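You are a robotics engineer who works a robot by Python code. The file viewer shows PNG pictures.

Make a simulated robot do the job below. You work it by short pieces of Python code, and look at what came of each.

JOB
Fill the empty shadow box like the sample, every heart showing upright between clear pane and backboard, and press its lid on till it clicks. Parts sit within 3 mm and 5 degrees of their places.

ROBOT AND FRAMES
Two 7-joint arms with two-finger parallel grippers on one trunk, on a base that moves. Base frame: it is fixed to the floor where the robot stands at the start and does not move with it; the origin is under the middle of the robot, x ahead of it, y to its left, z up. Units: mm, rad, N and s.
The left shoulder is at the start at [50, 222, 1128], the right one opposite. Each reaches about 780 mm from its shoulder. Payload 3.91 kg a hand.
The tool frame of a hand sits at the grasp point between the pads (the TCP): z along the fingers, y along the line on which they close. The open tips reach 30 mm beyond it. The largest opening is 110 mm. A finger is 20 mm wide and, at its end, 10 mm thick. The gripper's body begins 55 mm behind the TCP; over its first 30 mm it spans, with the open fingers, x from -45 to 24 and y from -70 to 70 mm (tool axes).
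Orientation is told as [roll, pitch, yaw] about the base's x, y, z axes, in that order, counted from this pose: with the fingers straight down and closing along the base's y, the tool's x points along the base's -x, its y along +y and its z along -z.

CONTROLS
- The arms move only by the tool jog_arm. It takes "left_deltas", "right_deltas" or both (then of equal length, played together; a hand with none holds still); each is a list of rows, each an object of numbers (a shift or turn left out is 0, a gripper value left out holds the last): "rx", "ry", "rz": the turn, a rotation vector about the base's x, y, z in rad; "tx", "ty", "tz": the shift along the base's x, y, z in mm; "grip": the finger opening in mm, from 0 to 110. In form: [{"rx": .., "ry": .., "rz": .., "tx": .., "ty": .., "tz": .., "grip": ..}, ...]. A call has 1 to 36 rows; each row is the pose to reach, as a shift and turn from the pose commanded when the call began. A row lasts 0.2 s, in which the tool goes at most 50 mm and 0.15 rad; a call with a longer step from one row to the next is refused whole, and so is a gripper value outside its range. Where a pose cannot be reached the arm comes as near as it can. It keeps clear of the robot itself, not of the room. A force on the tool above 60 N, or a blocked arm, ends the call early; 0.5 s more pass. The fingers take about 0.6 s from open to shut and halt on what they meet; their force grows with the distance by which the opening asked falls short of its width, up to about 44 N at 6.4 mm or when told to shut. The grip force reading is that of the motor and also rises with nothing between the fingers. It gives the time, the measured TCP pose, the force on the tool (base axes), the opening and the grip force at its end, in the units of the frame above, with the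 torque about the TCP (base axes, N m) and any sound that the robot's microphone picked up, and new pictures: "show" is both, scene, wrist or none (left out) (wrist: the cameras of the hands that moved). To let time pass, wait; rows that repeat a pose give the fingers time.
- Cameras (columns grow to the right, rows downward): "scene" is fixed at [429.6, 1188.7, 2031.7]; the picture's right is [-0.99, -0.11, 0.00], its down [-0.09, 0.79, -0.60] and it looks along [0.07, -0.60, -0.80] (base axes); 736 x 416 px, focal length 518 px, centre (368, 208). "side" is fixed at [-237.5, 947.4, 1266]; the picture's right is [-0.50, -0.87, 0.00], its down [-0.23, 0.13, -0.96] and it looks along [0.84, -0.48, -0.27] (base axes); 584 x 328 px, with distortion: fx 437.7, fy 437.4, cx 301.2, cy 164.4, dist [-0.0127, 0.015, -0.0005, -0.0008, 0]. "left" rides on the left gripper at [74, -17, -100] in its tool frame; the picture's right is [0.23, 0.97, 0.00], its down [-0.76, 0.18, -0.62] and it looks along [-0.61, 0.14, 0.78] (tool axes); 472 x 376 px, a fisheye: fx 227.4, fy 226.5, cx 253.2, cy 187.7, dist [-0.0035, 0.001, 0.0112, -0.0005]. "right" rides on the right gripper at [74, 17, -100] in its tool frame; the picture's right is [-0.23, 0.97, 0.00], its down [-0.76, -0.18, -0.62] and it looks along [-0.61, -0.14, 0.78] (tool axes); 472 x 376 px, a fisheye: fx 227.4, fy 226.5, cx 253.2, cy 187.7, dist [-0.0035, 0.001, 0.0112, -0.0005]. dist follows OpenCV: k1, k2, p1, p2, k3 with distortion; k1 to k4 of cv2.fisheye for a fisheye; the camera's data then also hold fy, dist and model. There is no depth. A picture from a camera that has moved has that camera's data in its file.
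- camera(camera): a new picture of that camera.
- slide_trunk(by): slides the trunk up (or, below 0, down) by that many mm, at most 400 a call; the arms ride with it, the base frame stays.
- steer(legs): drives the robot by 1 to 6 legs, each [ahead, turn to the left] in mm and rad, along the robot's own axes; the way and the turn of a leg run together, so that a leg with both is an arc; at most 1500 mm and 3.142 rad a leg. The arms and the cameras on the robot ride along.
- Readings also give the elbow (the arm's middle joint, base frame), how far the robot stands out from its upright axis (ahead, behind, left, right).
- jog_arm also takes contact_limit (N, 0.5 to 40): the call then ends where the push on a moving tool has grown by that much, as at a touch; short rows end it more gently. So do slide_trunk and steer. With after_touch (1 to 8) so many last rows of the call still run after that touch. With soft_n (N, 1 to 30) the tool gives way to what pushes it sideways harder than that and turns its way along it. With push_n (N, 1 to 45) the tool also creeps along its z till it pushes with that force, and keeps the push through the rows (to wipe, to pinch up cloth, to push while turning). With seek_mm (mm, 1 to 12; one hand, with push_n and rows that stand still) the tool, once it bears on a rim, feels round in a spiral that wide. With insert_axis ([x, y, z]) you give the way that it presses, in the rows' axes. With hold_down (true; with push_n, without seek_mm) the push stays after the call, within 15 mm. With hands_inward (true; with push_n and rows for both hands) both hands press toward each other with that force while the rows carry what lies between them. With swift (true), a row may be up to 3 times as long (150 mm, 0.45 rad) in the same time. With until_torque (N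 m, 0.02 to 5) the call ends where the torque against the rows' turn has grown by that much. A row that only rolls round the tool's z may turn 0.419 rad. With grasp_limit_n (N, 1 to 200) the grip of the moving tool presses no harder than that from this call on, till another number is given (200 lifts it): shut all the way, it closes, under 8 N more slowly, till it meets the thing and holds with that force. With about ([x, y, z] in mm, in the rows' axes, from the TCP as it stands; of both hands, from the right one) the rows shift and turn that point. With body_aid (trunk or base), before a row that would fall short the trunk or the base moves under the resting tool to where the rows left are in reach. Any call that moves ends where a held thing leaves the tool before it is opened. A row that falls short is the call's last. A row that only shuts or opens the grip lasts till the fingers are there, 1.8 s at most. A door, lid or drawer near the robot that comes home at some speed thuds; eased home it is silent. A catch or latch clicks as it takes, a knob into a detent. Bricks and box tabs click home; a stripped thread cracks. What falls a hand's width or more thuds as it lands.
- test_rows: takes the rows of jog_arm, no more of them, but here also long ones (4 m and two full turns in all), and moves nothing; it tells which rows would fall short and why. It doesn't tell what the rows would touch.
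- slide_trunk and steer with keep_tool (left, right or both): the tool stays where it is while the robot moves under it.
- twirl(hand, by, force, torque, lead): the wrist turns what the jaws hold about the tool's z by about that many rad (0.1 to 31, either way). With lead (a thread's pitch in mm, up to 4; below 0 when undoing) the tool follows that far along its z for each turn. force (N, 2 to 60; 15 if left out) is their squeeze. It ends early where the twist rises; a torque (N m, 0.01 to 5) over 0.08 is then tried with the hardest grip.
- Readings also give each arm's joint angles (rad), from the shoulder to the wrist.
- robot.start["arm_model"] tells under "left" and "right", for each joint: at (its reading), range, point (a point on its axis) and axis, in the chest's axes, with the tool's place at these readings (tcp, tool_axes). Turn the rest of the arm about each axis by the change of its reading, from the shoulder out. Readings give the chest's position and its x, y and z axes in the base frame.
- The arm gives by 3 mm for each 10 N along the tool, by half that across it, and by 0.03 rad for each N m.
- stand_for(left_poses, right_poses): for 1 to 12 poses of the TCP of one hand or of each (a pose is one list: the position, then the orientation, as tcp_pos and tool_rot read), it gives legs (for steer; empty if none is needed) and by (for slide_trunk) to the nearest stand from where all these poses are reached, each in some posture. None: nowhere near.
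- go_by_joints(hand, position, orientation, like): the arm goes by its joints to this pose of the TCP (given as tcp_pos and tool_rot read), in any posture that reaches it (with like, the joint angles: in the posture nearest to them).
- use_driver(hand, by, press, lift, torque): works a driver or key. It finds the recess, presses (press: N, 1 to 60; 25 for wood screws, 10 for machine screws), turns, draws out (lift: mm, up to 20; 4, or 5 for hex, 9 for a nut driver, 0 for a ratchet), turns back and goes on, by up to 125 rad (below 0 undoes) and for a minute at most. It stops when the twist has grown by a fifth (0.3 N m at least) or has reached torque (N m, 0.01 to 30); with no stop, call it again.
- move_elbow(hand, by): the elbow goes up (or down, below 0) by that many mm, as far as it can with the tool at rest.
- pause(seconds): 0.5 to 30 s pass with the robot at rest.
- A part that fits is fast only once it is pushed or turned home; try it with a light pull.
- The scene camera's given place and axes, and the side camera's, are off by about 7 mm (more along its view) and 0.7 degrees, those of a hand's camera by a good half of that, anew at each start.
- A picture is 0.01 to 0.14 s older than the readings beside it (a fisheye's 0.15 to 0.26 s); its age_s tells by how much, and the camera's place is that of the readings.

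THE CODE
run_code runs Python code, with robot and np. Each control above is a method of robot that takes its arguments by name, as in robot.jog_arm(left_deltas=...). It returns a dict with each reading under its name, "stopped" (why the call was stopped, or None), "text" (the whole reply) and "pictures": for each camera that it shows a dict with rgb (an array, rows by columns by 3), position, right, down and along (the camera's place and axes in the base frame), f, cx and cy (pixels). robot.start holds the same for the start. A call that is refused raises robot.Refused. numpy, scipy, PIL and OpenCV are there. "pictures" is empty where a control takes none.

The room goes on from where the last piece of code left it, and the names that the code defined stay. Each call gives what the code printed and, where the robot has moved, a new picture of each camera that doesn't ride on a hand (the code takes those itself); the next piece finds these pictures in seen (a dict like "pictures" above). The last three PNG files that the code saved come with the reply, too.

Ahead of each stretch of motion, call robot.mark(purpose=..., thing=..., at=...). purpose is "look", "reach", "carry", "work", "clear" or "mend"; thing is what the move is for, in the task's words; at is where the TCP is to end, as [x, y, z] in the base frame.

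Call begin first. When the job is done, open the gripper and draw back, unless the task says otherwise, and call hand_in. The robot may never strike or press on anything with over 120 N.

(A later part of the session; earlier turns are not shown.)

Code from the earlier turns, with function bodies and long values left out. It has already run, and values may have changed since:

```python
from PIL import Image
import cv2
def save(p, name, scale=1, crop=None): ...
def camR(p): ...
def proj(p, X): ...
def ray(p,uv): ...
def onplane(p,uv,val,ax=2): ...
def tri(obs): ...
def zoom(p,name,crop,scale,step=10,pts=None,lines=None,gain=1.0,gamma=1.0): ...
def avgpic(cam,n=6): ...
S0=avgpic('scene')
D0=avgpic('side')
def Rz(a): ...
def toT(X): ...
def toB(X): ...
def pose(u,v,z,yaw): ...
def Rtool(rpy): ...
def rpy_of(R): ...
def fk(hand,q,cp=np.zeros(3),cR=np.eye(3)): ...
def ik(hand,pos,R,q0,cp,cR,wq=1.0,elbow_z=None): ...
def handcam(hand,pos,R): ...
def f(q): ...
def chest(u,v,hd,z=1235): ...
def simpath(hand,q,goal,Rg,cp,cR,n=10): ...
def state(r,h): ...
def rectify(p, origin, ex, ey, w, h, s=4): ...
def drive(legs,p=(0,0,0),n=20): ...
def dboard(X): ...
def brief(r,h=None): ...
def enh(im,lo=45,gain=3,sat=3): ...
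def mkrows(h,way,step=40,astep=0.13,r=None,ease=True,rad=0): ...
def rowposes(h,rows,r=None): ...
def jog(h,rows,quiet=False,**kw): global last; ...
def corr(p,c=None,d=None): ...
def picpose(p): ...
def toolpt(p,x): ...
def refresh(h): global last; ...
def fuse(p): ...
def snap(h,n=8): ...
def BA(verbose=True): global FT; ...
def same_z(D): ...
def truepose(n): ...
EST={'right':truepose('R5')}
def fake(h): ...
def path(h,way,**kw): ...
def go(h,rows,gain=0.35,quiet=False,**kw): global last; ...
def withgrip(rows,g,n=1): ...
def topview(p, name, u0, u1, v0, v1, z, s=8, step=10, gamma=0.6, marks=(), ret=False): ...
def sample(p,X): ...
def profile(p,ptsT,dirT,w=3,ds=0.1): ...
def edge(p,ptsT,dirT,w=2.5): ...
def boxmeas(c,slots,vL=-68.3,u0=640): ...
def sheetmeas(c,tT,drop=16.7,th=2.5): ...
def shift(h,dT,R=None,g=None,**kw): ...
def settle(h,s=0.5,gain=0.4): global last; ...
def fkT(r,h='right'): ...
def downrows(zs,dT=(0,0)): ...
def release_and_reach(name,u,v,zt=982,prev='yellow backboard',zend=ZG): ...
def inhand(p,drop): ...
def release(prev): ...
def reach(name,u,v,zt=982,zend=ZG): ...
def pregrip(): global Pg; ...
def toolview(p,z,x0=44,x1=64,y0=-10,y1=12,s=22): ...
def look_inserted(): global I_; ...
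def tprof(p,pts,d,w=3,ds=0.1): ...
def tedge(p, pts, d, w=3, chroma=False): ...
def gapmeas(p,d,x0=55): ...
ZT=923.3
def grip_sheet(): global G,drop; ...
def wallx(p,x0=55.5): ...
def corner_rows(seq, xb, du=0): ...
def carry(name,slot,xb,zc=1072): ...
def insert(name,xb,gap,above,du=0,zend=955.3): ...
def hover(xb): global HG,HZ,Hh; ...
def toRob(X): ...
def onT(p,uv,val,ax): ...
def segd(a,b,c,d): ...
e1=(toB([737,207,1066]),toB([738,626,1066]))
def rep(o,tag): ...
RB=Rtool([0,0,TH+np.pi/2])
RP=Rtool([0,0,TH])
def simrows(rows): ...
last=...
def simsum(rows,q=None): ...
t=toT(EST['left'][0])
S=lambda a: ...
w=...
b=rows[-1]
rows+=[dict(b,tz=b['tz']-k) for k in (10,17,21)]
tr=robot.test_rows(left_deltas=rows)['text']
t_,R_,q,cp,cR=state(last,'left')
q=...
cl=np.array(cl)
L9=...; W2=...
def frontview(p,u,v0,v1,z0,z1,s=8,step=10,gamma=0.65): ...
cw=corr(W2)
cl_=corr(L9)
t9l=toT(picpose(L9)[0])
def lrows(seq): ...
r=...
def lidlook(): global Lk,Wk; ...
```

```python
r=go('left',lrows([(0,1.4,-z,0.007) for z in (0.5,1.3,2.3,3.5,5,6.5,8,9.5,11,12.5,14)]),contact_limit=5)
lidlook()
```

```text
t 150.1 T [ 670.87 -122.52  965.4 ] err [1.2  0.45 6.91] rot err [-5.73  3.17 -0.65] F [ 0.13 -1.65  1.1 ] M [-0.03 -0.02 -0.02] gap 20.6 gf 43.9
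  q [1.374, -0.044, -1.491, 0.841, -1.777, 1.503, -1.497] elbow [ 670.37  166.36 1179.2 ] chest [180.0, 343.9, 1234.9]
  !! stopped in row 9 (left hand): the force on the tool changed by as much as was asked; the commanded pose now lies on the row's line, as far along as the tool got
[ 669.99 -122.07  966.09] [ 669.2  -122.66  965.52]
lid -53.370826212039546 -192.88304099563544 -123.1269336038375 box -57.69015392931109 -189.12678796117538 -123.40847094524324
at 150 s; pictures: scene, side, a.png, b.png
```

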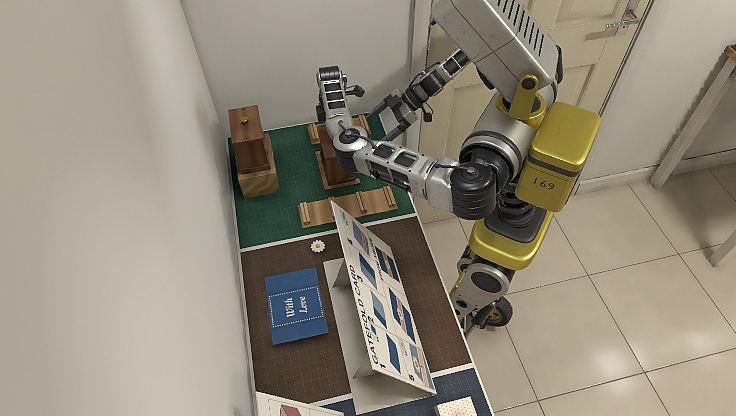

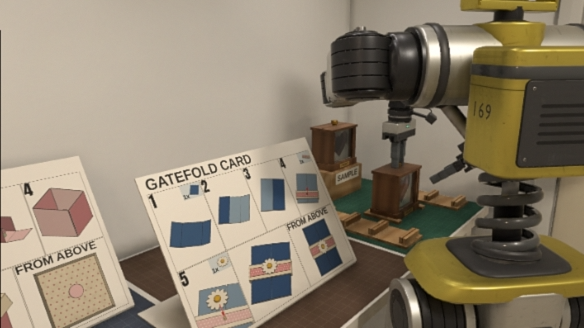

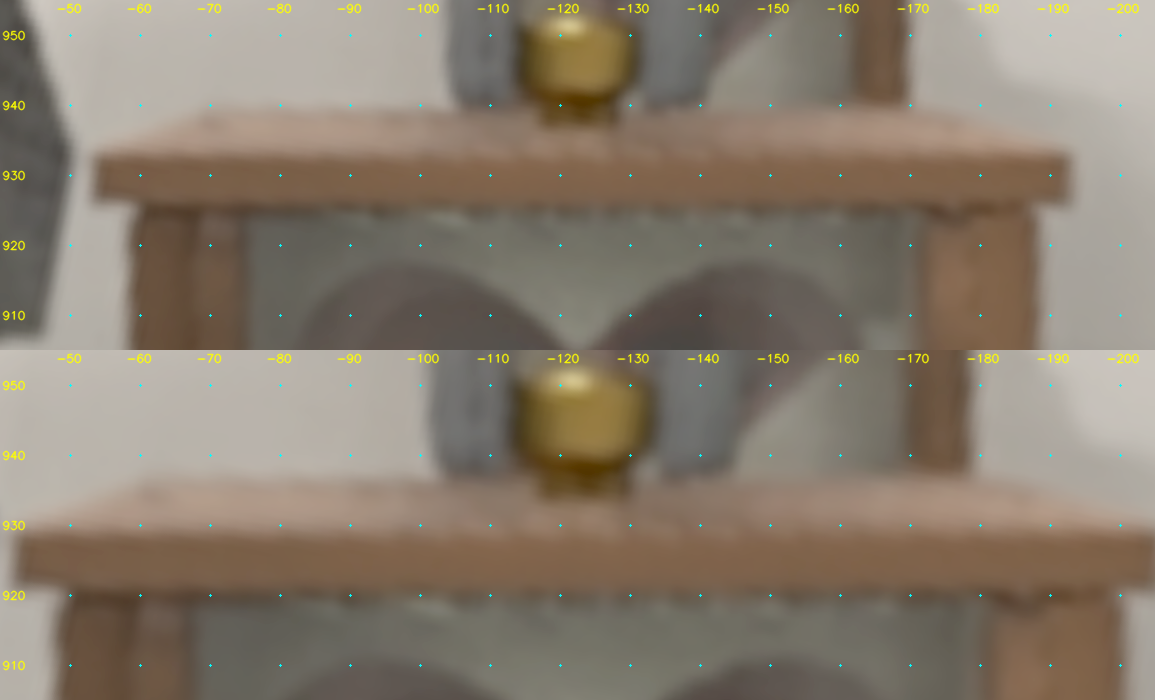

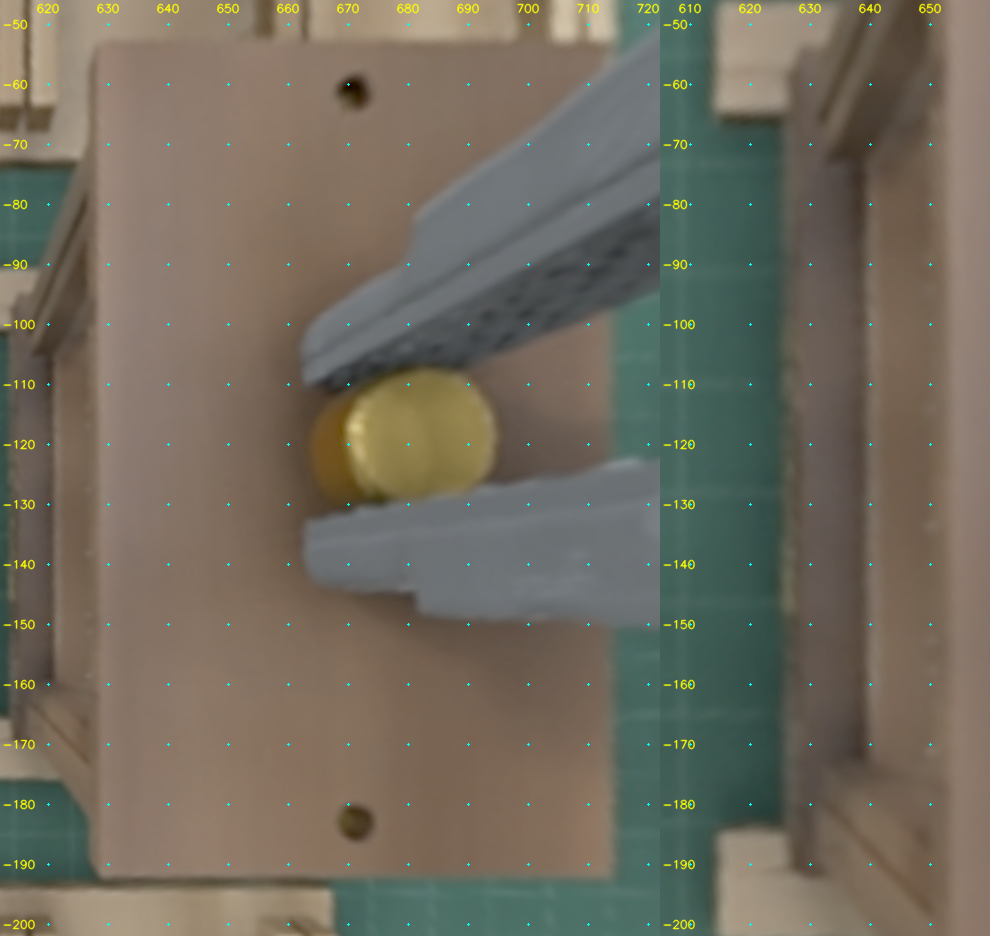

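```python
robot.mark(purpose='work',thing='lid',at=[float(x) for x in toB([670,-123,963])])
d=toB([0,-0.4,0])
r=robot.jog_arm(left_deltas=[dict(tx=float(d[0]),ty=float(d[1]))]*6,push_n=25); last=r; brief(r,'left')
EST['left']=(np.array(r['left_tcp_pos']),Rtool(r['left_tool_rot']))
lidlook()
```

```text
time_s: 151.5
left_tcp_pos: [670.7, 118.8, 963.2]
left_tool_rot: [-0.009, -0.002, 0.367]
left_ft_force: [-2.5, 2.5, 24.6]
left_mean force: [-2.04, 0.47, 20.56]
left_wrist_torque: [0.08, 0.07, 0.06]
left_finger_gap: 20.6
left_gripper_force: 44.1
left_joint angles: [1.37, -0.051, -1.492, 0.827, -1.78, 1.494, -1.506]
left_elbow: [568.2, 388.9, 1177.8]
left joints allow a turn about the tool's z of: [1.396, -4.538]
trunk travel left (down, up): [-477.0, 5.0]
robot x, y, heading: [181.3, 346.2, -0.389]
chest position: [178.4, 344.2, 1235.2]
heard: snap
stops so far: 1
left T tcp [ 669.94 -123.02  963.2 ] elbow [ 668.27  165.87 1177.8 ]
[ 669.83 -122.25  963.97] [ 668.41 -124.2   964.54]
lid -53.974643688753304 -193.27876374781806 -123.62670371828568 box -57.99611510456632 -188.90330919027127 -123.4497121474188
at 152 s; pictures: scene, side, a.png, b.png
```

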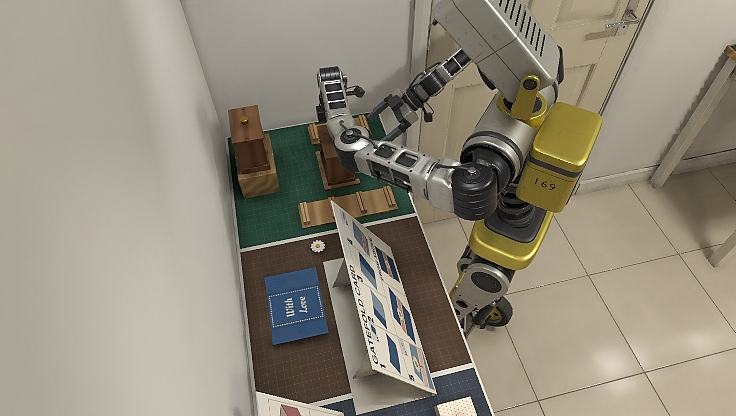

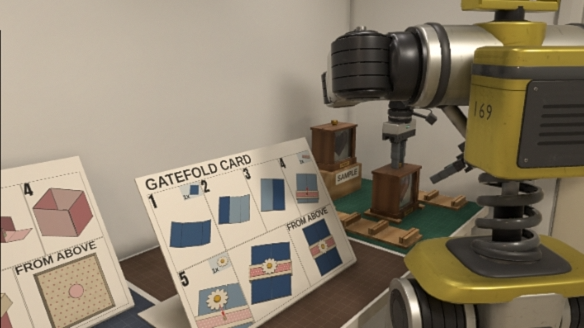

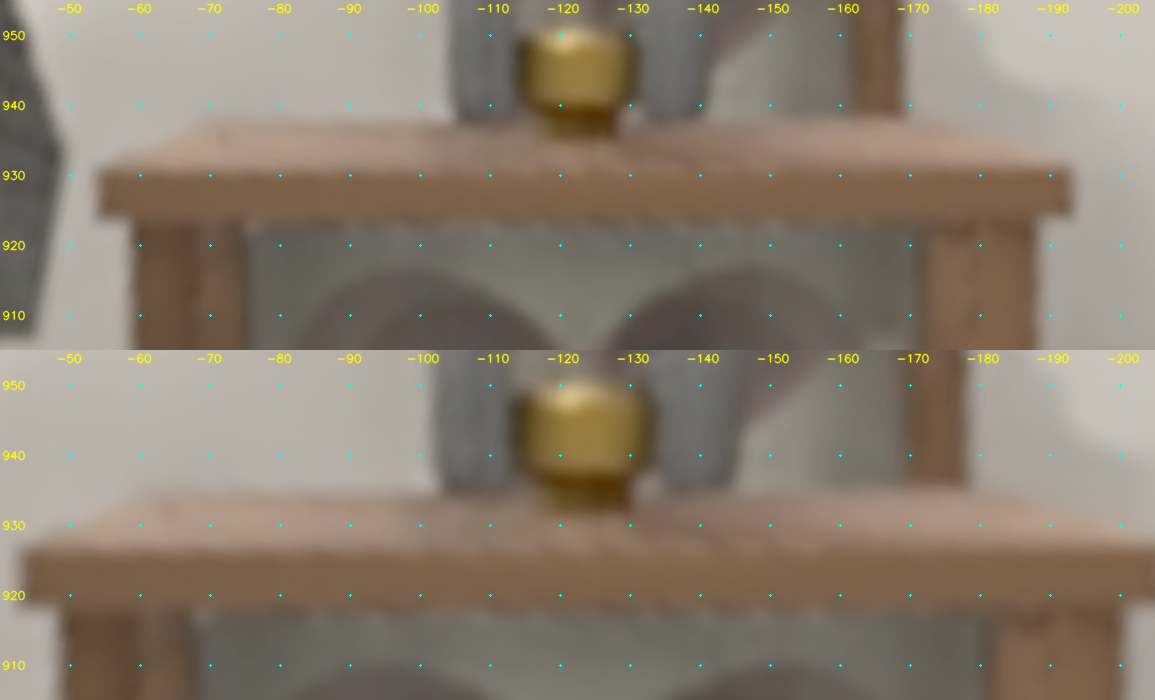

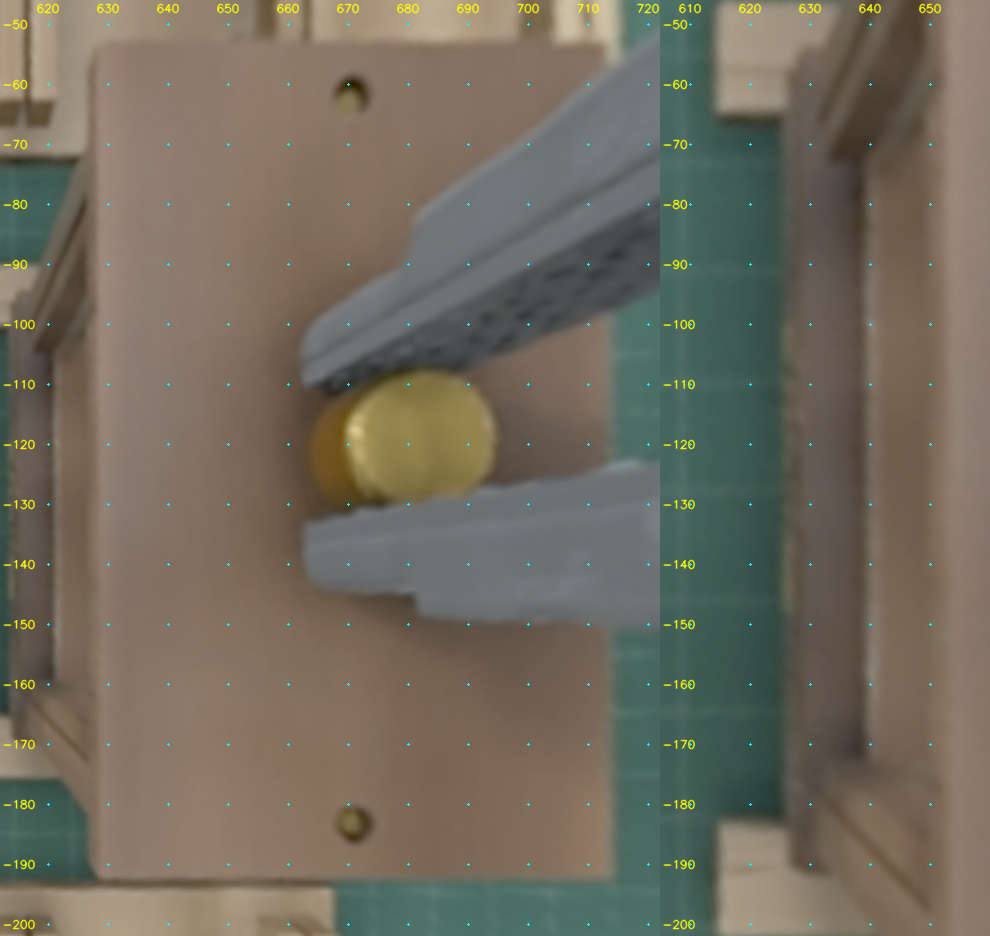

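```python
r=robot.pause(seconds=0.5); last=r; brief(r,'left')
```

```text
time_s: 152.0
left_tcp_pos: [670.8, 118.8, 963.2]
left_tool_rot: [-0.009, -0.002, 0.367]
left_ft_force: [-2.6, 1.5, 24.4]
left_mean force: [-2.54, 1.43, 23.88]
left_wrist_torque: [0.07, 0.06, 0.04]
left_finger_gap: 20.6
left_gripper_force: 44.2
left_joint angles: [1.37, -0.051, -1.492, 0.827, -1.78, 1.494, -1.506]
left_elbow: [568.2, 388.9, 1177.8]
trunk travel left (down, up): [-477.0, 5.0]
robot x, y, heading: [181.3, 346.2, -0.389]
chest position: [178.5, 344.2, 1235.1]
stops so far: 1
left T tcp [ 670.03 -123.06  963.2 ] elbow [ 668.27  165.87 1177.8 ]
at 152 s; pictures: scene, side
```

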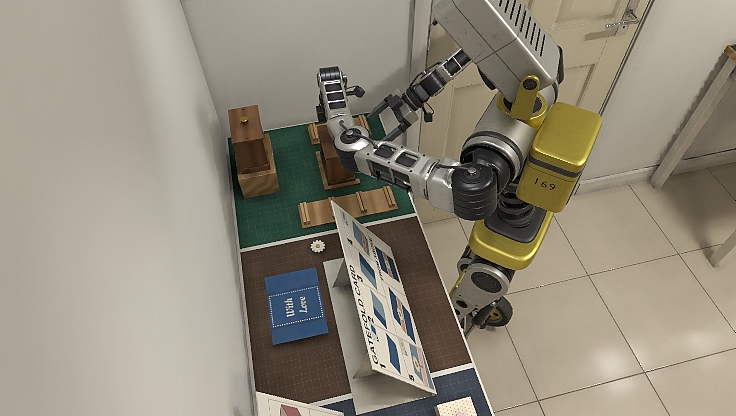

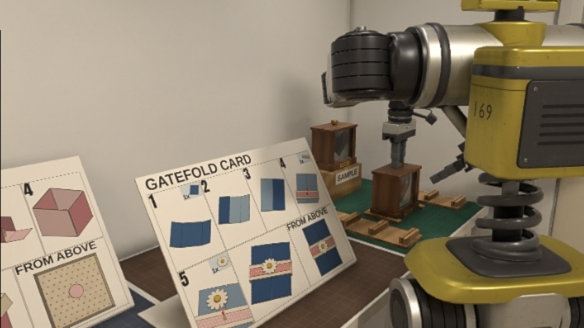

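```python
robot.mark(purpose='work',thing='lid (light pull to check that it holds)',at=[float(x) for x in toB([670,-123,964])])
def up(dz):
    global last
    r=robot.jog_arm(left_deltas=[dict(tz=dz/2),dict(tz=dz),dict(tz=dz),dict(tz=dz),dict(tz=dz)]); last=r
    print(dz,toT(r['left_tcp_pos']),r['left_ft_force'],r.get('left_mean force'),r.get('heard'),r['stopped']); return r.get('left_mean force',r['left_ft_force'])[2]
f=up(1.2)
if f>8: f=up(round(f*0.28,2))
if f>-1.8: f=up(round((f+3)*0.28,2))
lidlook()
```

```text
1.2 [ 670.03 -123.06  963.2 ] [-3.0, 0.9, 21.1] [-2.94, 0.72, 22.27] None None
6.24 [ 670.03 -123.06  963.2 ] [-0.3, -0.6, 9.6] [-0.2, -1.17, 10.3] None None
3.72 [ 670.03 -123.06  963.2 ] [0.4, -1.5, 3.6] [-0.45, -2.12, 2.98] None None
[ 669.89 -122.23  963.99] [ 668.53 -123.14  964.5 ]
lid -54.49474394411773 -194.27071351157264 -124.38272872784518 box -58.61596030118781 -190.0052454264111 -124.31060286379946
at 155 s; pictures: scene, side, a.png, b.png
```

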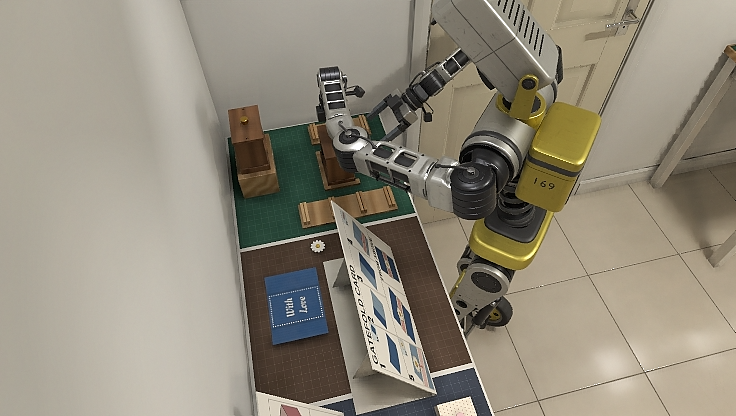

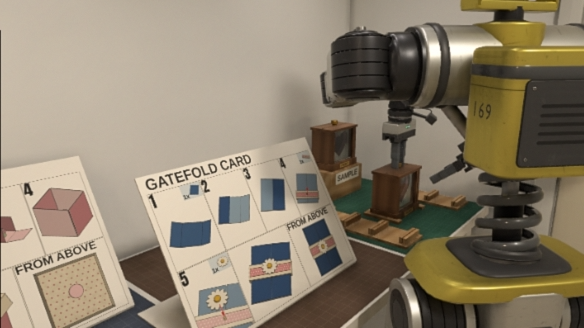

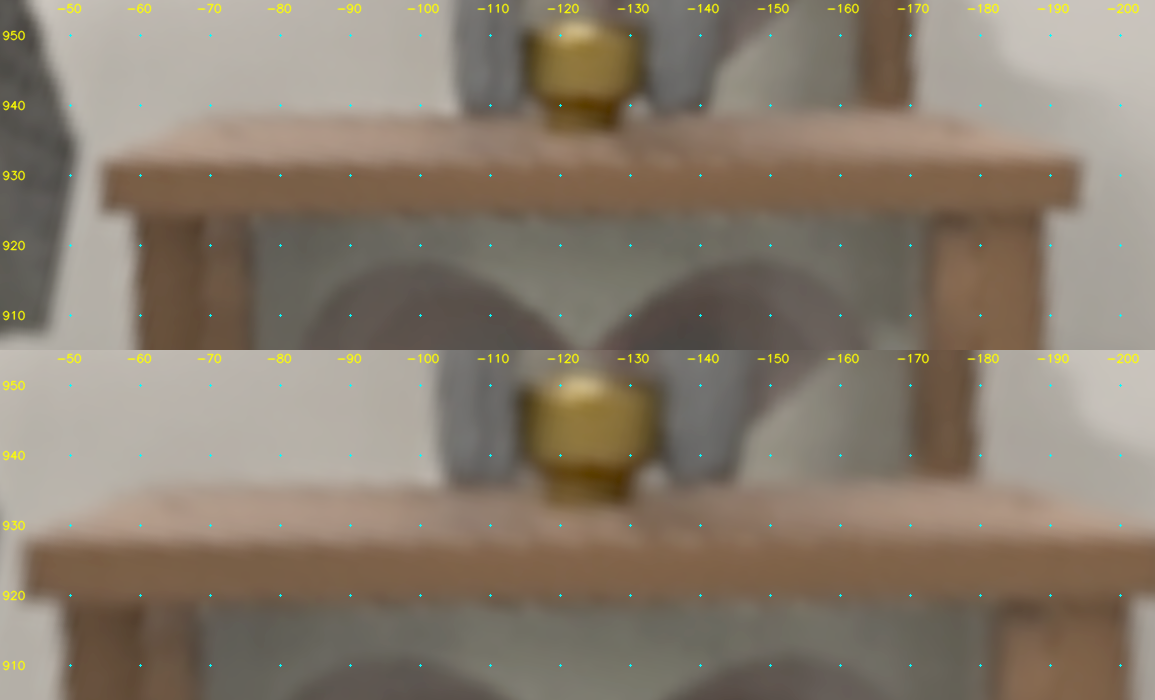

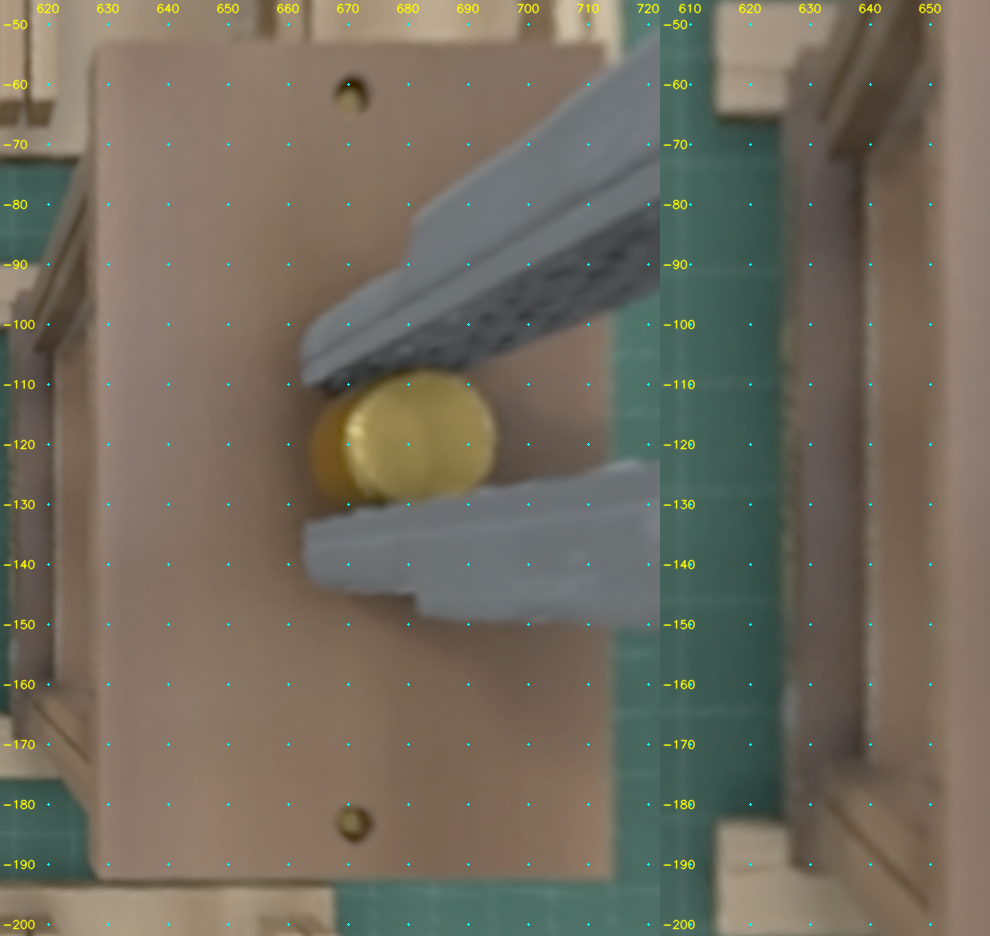

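```python
f=up(3.1)
lidlook()
```

```text
3.1 [ 669.67 -123.46  964.5 ] [0.7, -2.4, -2.4] [-0.12, -2.82, -2.06] None None
[ 670.14 -123.75  964.82] [ 669.29 -122.98  964.7 ]
lid -54.221921034844335 -193.80607675998792 -124.01399889741613 box -58.41588701598779 -189.61043212949272 -124.01315957274025
at 156 s; pictures: scene, side, a.png, b.png
```

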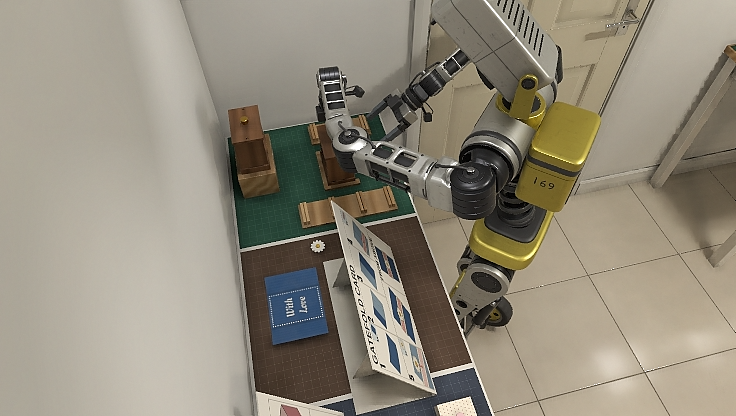

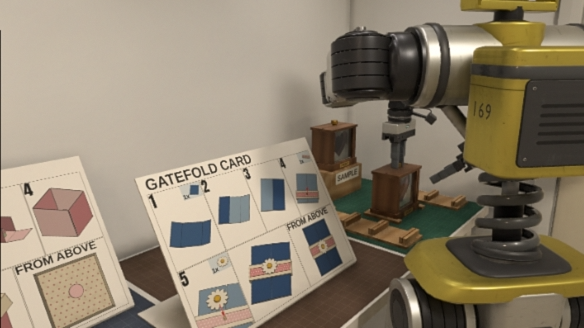

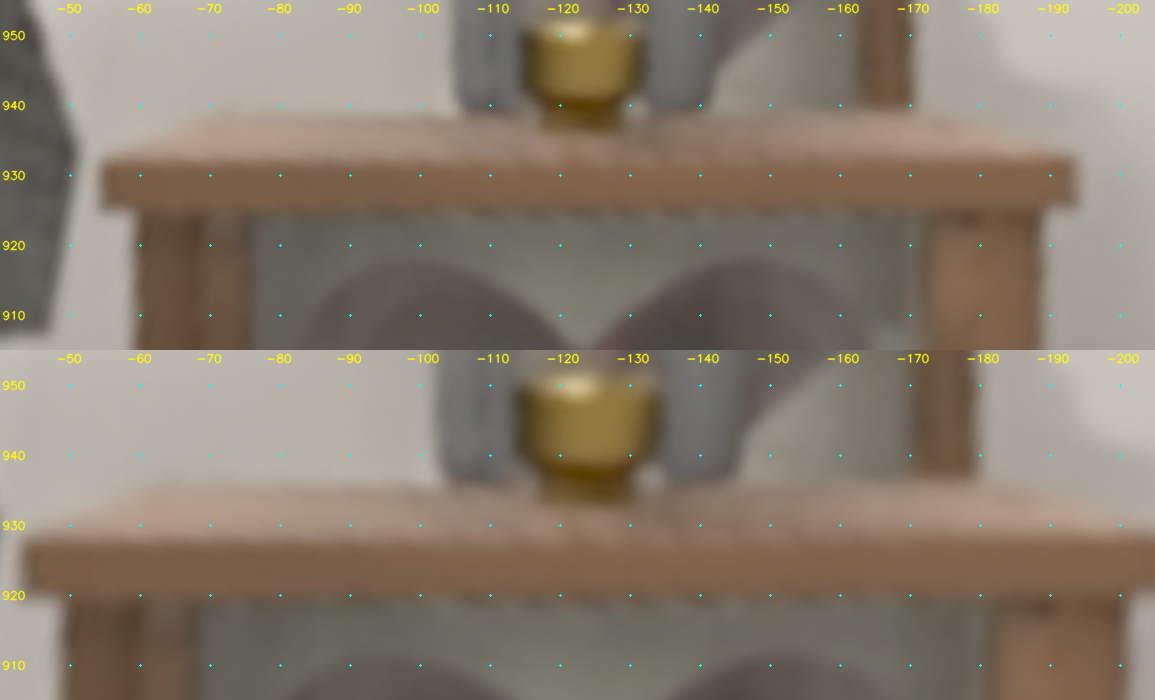

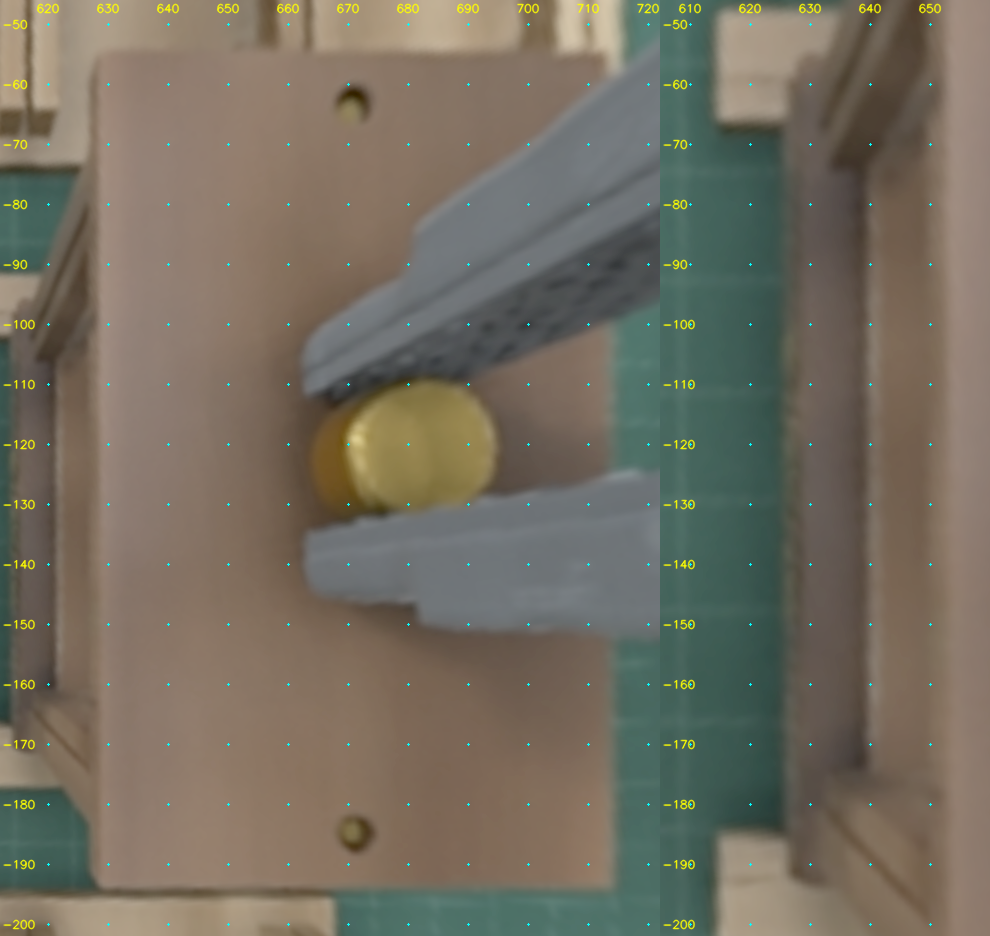

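```python
robot.mark(purpose='clear',thing='closed shadow box',at=[float(x) for x in toB([650,-70,1085])])
r=robot.jog_arm(left_deltas=[dict(tz=-1.2),dict(tz=-1.2,grip=50)]); last=r; brief(r,'left')
EST['left']=(np.array(r['left_tcp_pos']),Rtool(r['left_tool_rot']))
t=toT(EST['left'][0])
rows=path('left',[(toB([t[0],t[1],1010]),None,None),(toB([650,-70,1085]),None,80)],step=30,rad=15); simsum(rows)
tr=robot.test_rows(left_deltas=rows)['text']; print(tr)
if r['left_finger_gap']>40 and tr=='every row is in reach':
    r=go('left',rows)
Wf=snap('right',20); Lf=snap('left',10); cw=corr(Wf)
a=rectify(cw,toB([632,-40,960]),toB([0,-1,0]),[0,0,-1],168,170,4.5); b=rectify(cw,toB([876,-72,1052]),toB([0,-1,0]),[0,0,-1],168,170,4.5)
Image.fromarray(((np.hstack([a,b])/255.)**0.7*255).astype(np.uint8)).save('a.png')
save(Lf['rgb'][::-1,::-1],'b.png',2.2)
Sf=avgpic('scene',6); Df=avgpic('side',6)
save(np.vstack([np.hstack([S0['rgb'][88:416,200:500],D0['rgb'][:,:500]]),np.hstack([Sf['rgb'][88:416,200:500],Df['rgb'][:,:500]])]),'c.png',1.8)
```

```text
time_s: 157.2
left_tcp_pos: [671.0, 120.1, 964.1]
left_tool_rot: [0.001, -0.001, 0.367]
left_ft_force: [-0.4, 0.4, -0.1]
left_wrist_torque: [0.02, 0.01, 0.04]
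left_finger_gap: 50.4
left_gripper_force: 0.0
left_joint angles: [1.374, -0.047, -1.494, 0.831, -1.775, 1.501, -1.504]
left_elbow: [569.8, 387.2, 1177.4]
left joints allow a turn about the tool's z of: [1.396, -4.538]
trunk travel left (down, up): [-477.0, 5.0]
robot x, y, heading: [181.3, 346.2, -0.389]
chest position: [180.1, 343.7, 1235.2]
stops so far: 1
left T tcp [ 670.67 -121.91  964.1 ] elbow [ 669.17  163.72 1177.4 ]
6 [143, 151, 153, 156, 163, 165] q6max 1.74 err 0.0 [ 1.54  0.17 -1.39  1.3  -1.65  1.74 -1.26] [ 714.4   207.49 1229.44]
every row is in reach
t 158.8 T [ 651.26  -72.09 1086.5 ] err [ 1.26 -2.09  1.5 ] rot err [-0.97 -4.01 -3.  ] F [0.09 0.82 0.1 ] M [-0.03  0.    0.01] gap 80.3 gf 0.1
  q [1.548, 0.157, -1.391, 1.285, -1.646, 1.735, -1.267] elbow [ 713.09  205.93 1230.4 ] chest [180.1, 343.8, 1235.2]
at 159 s; pictures: scene, side, a.png, b.png, c.png
```

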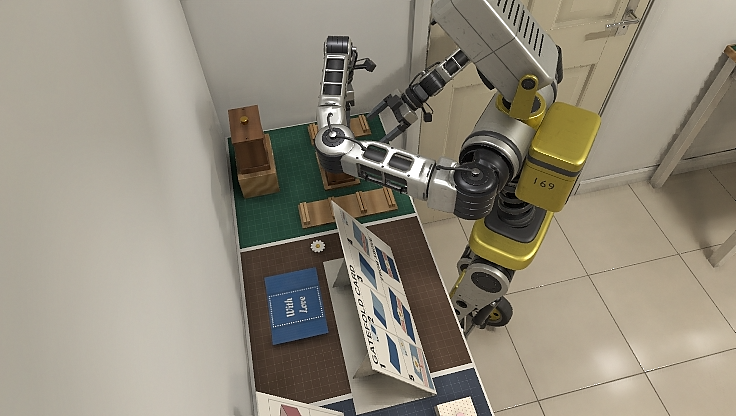

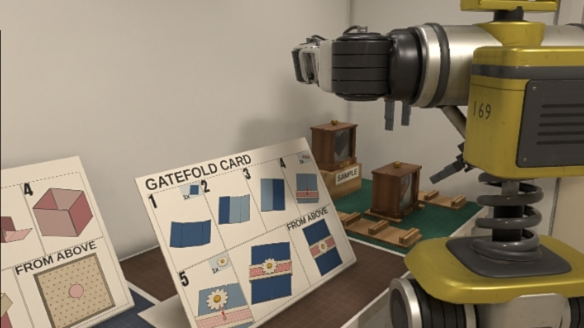

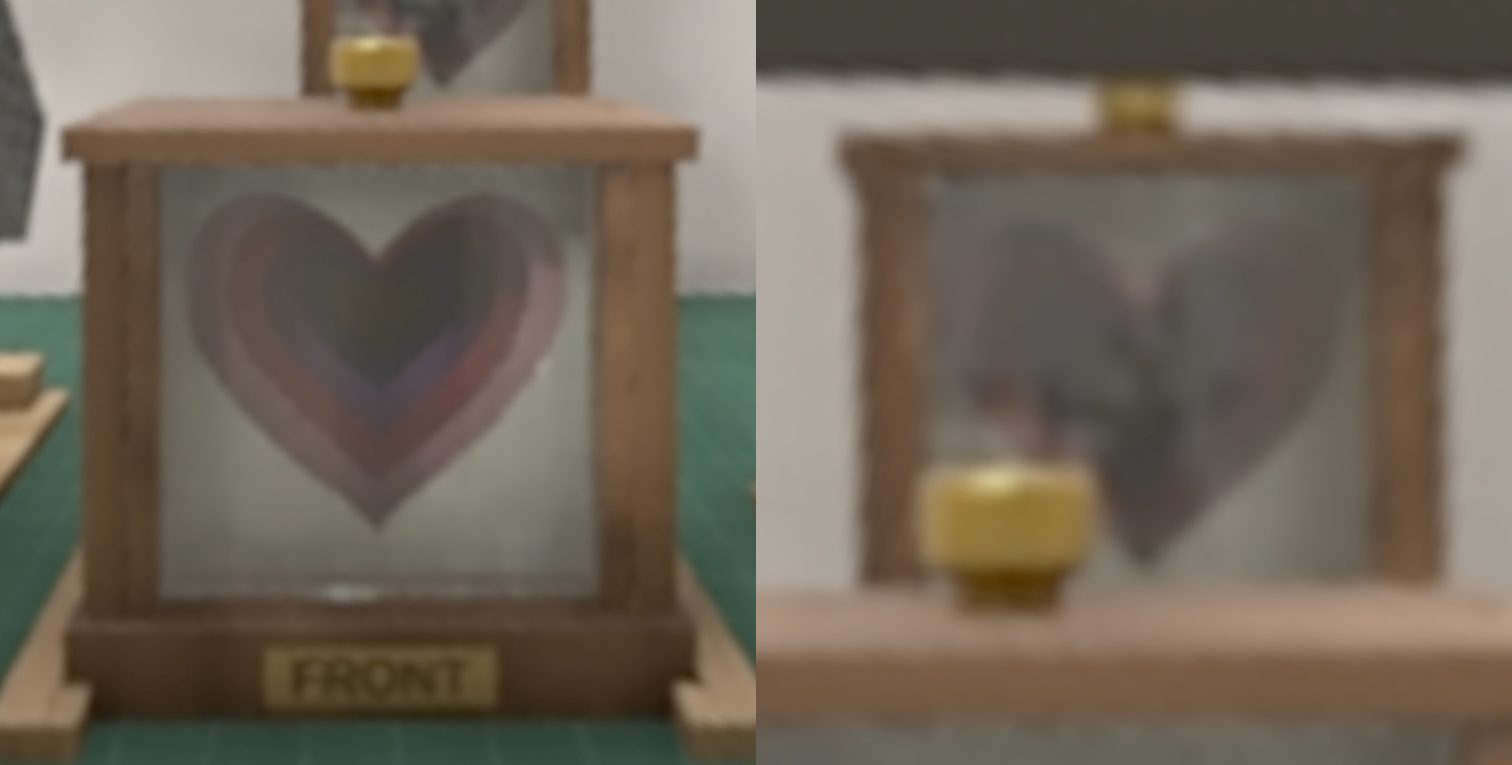

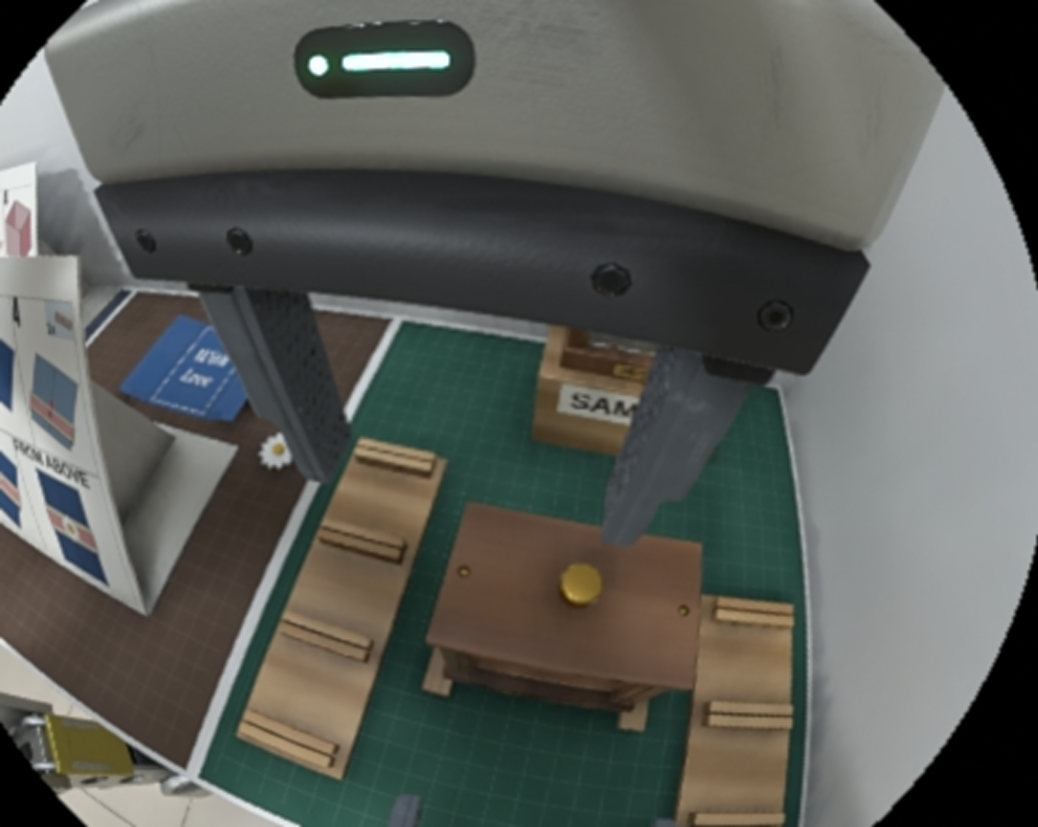

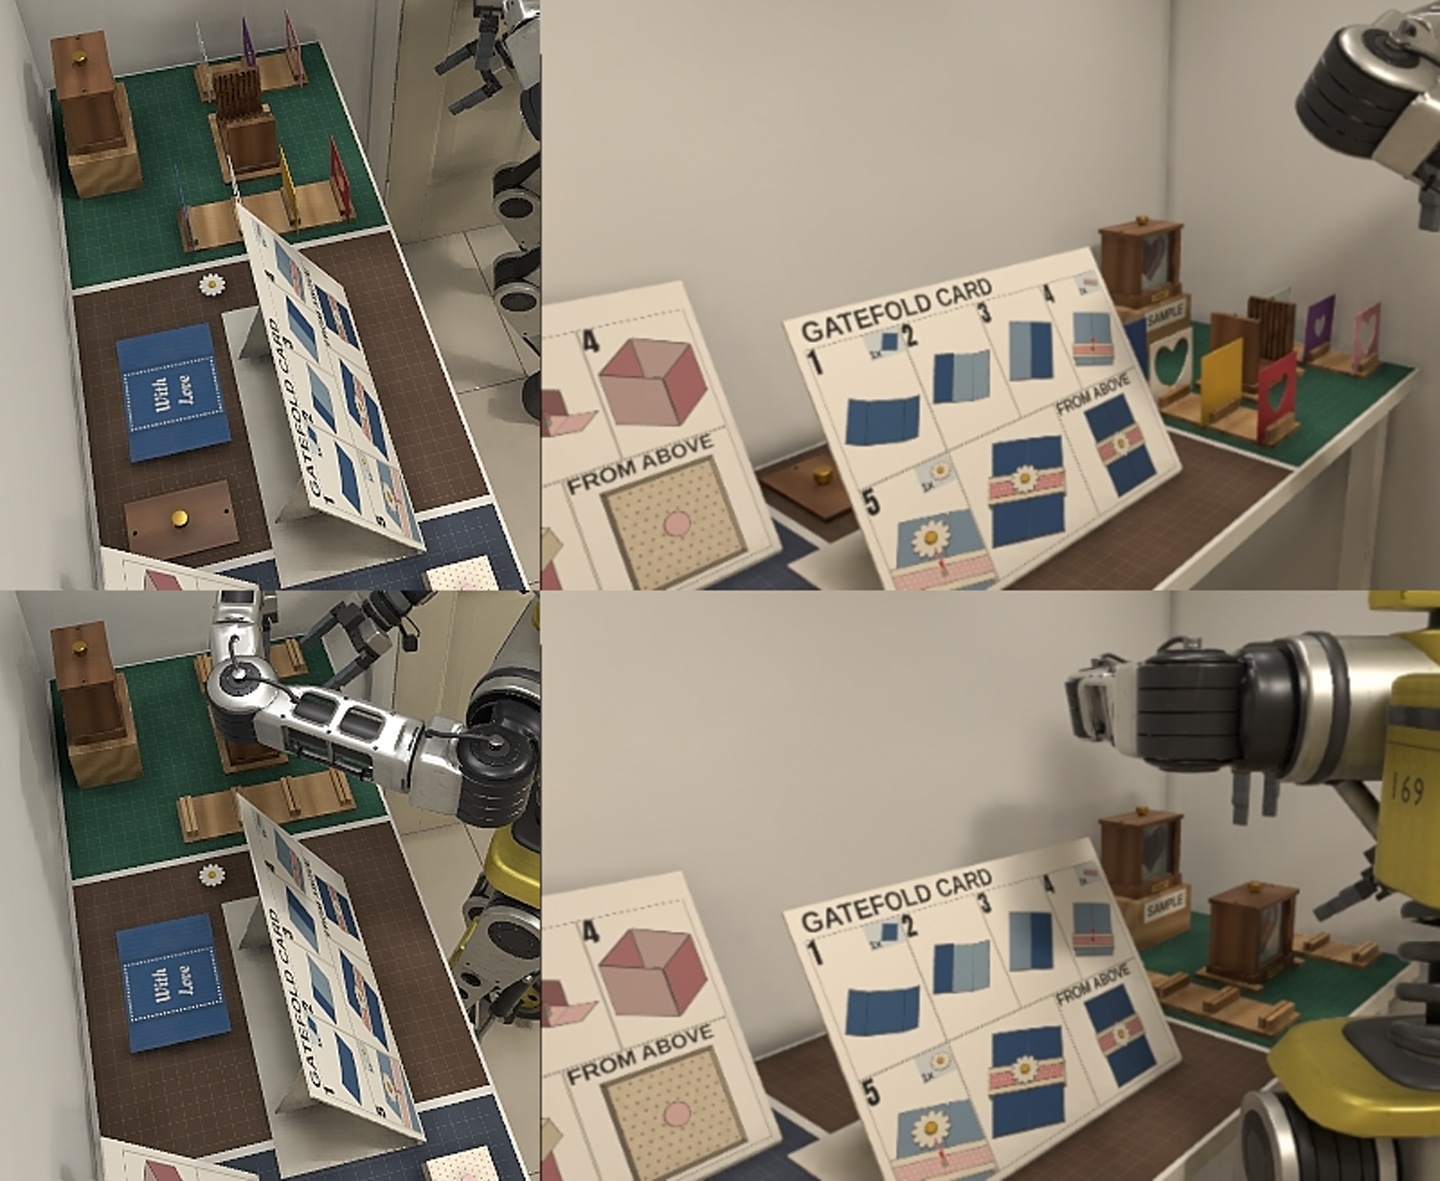

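Request:
hand_in()

```text
Handed in.
```

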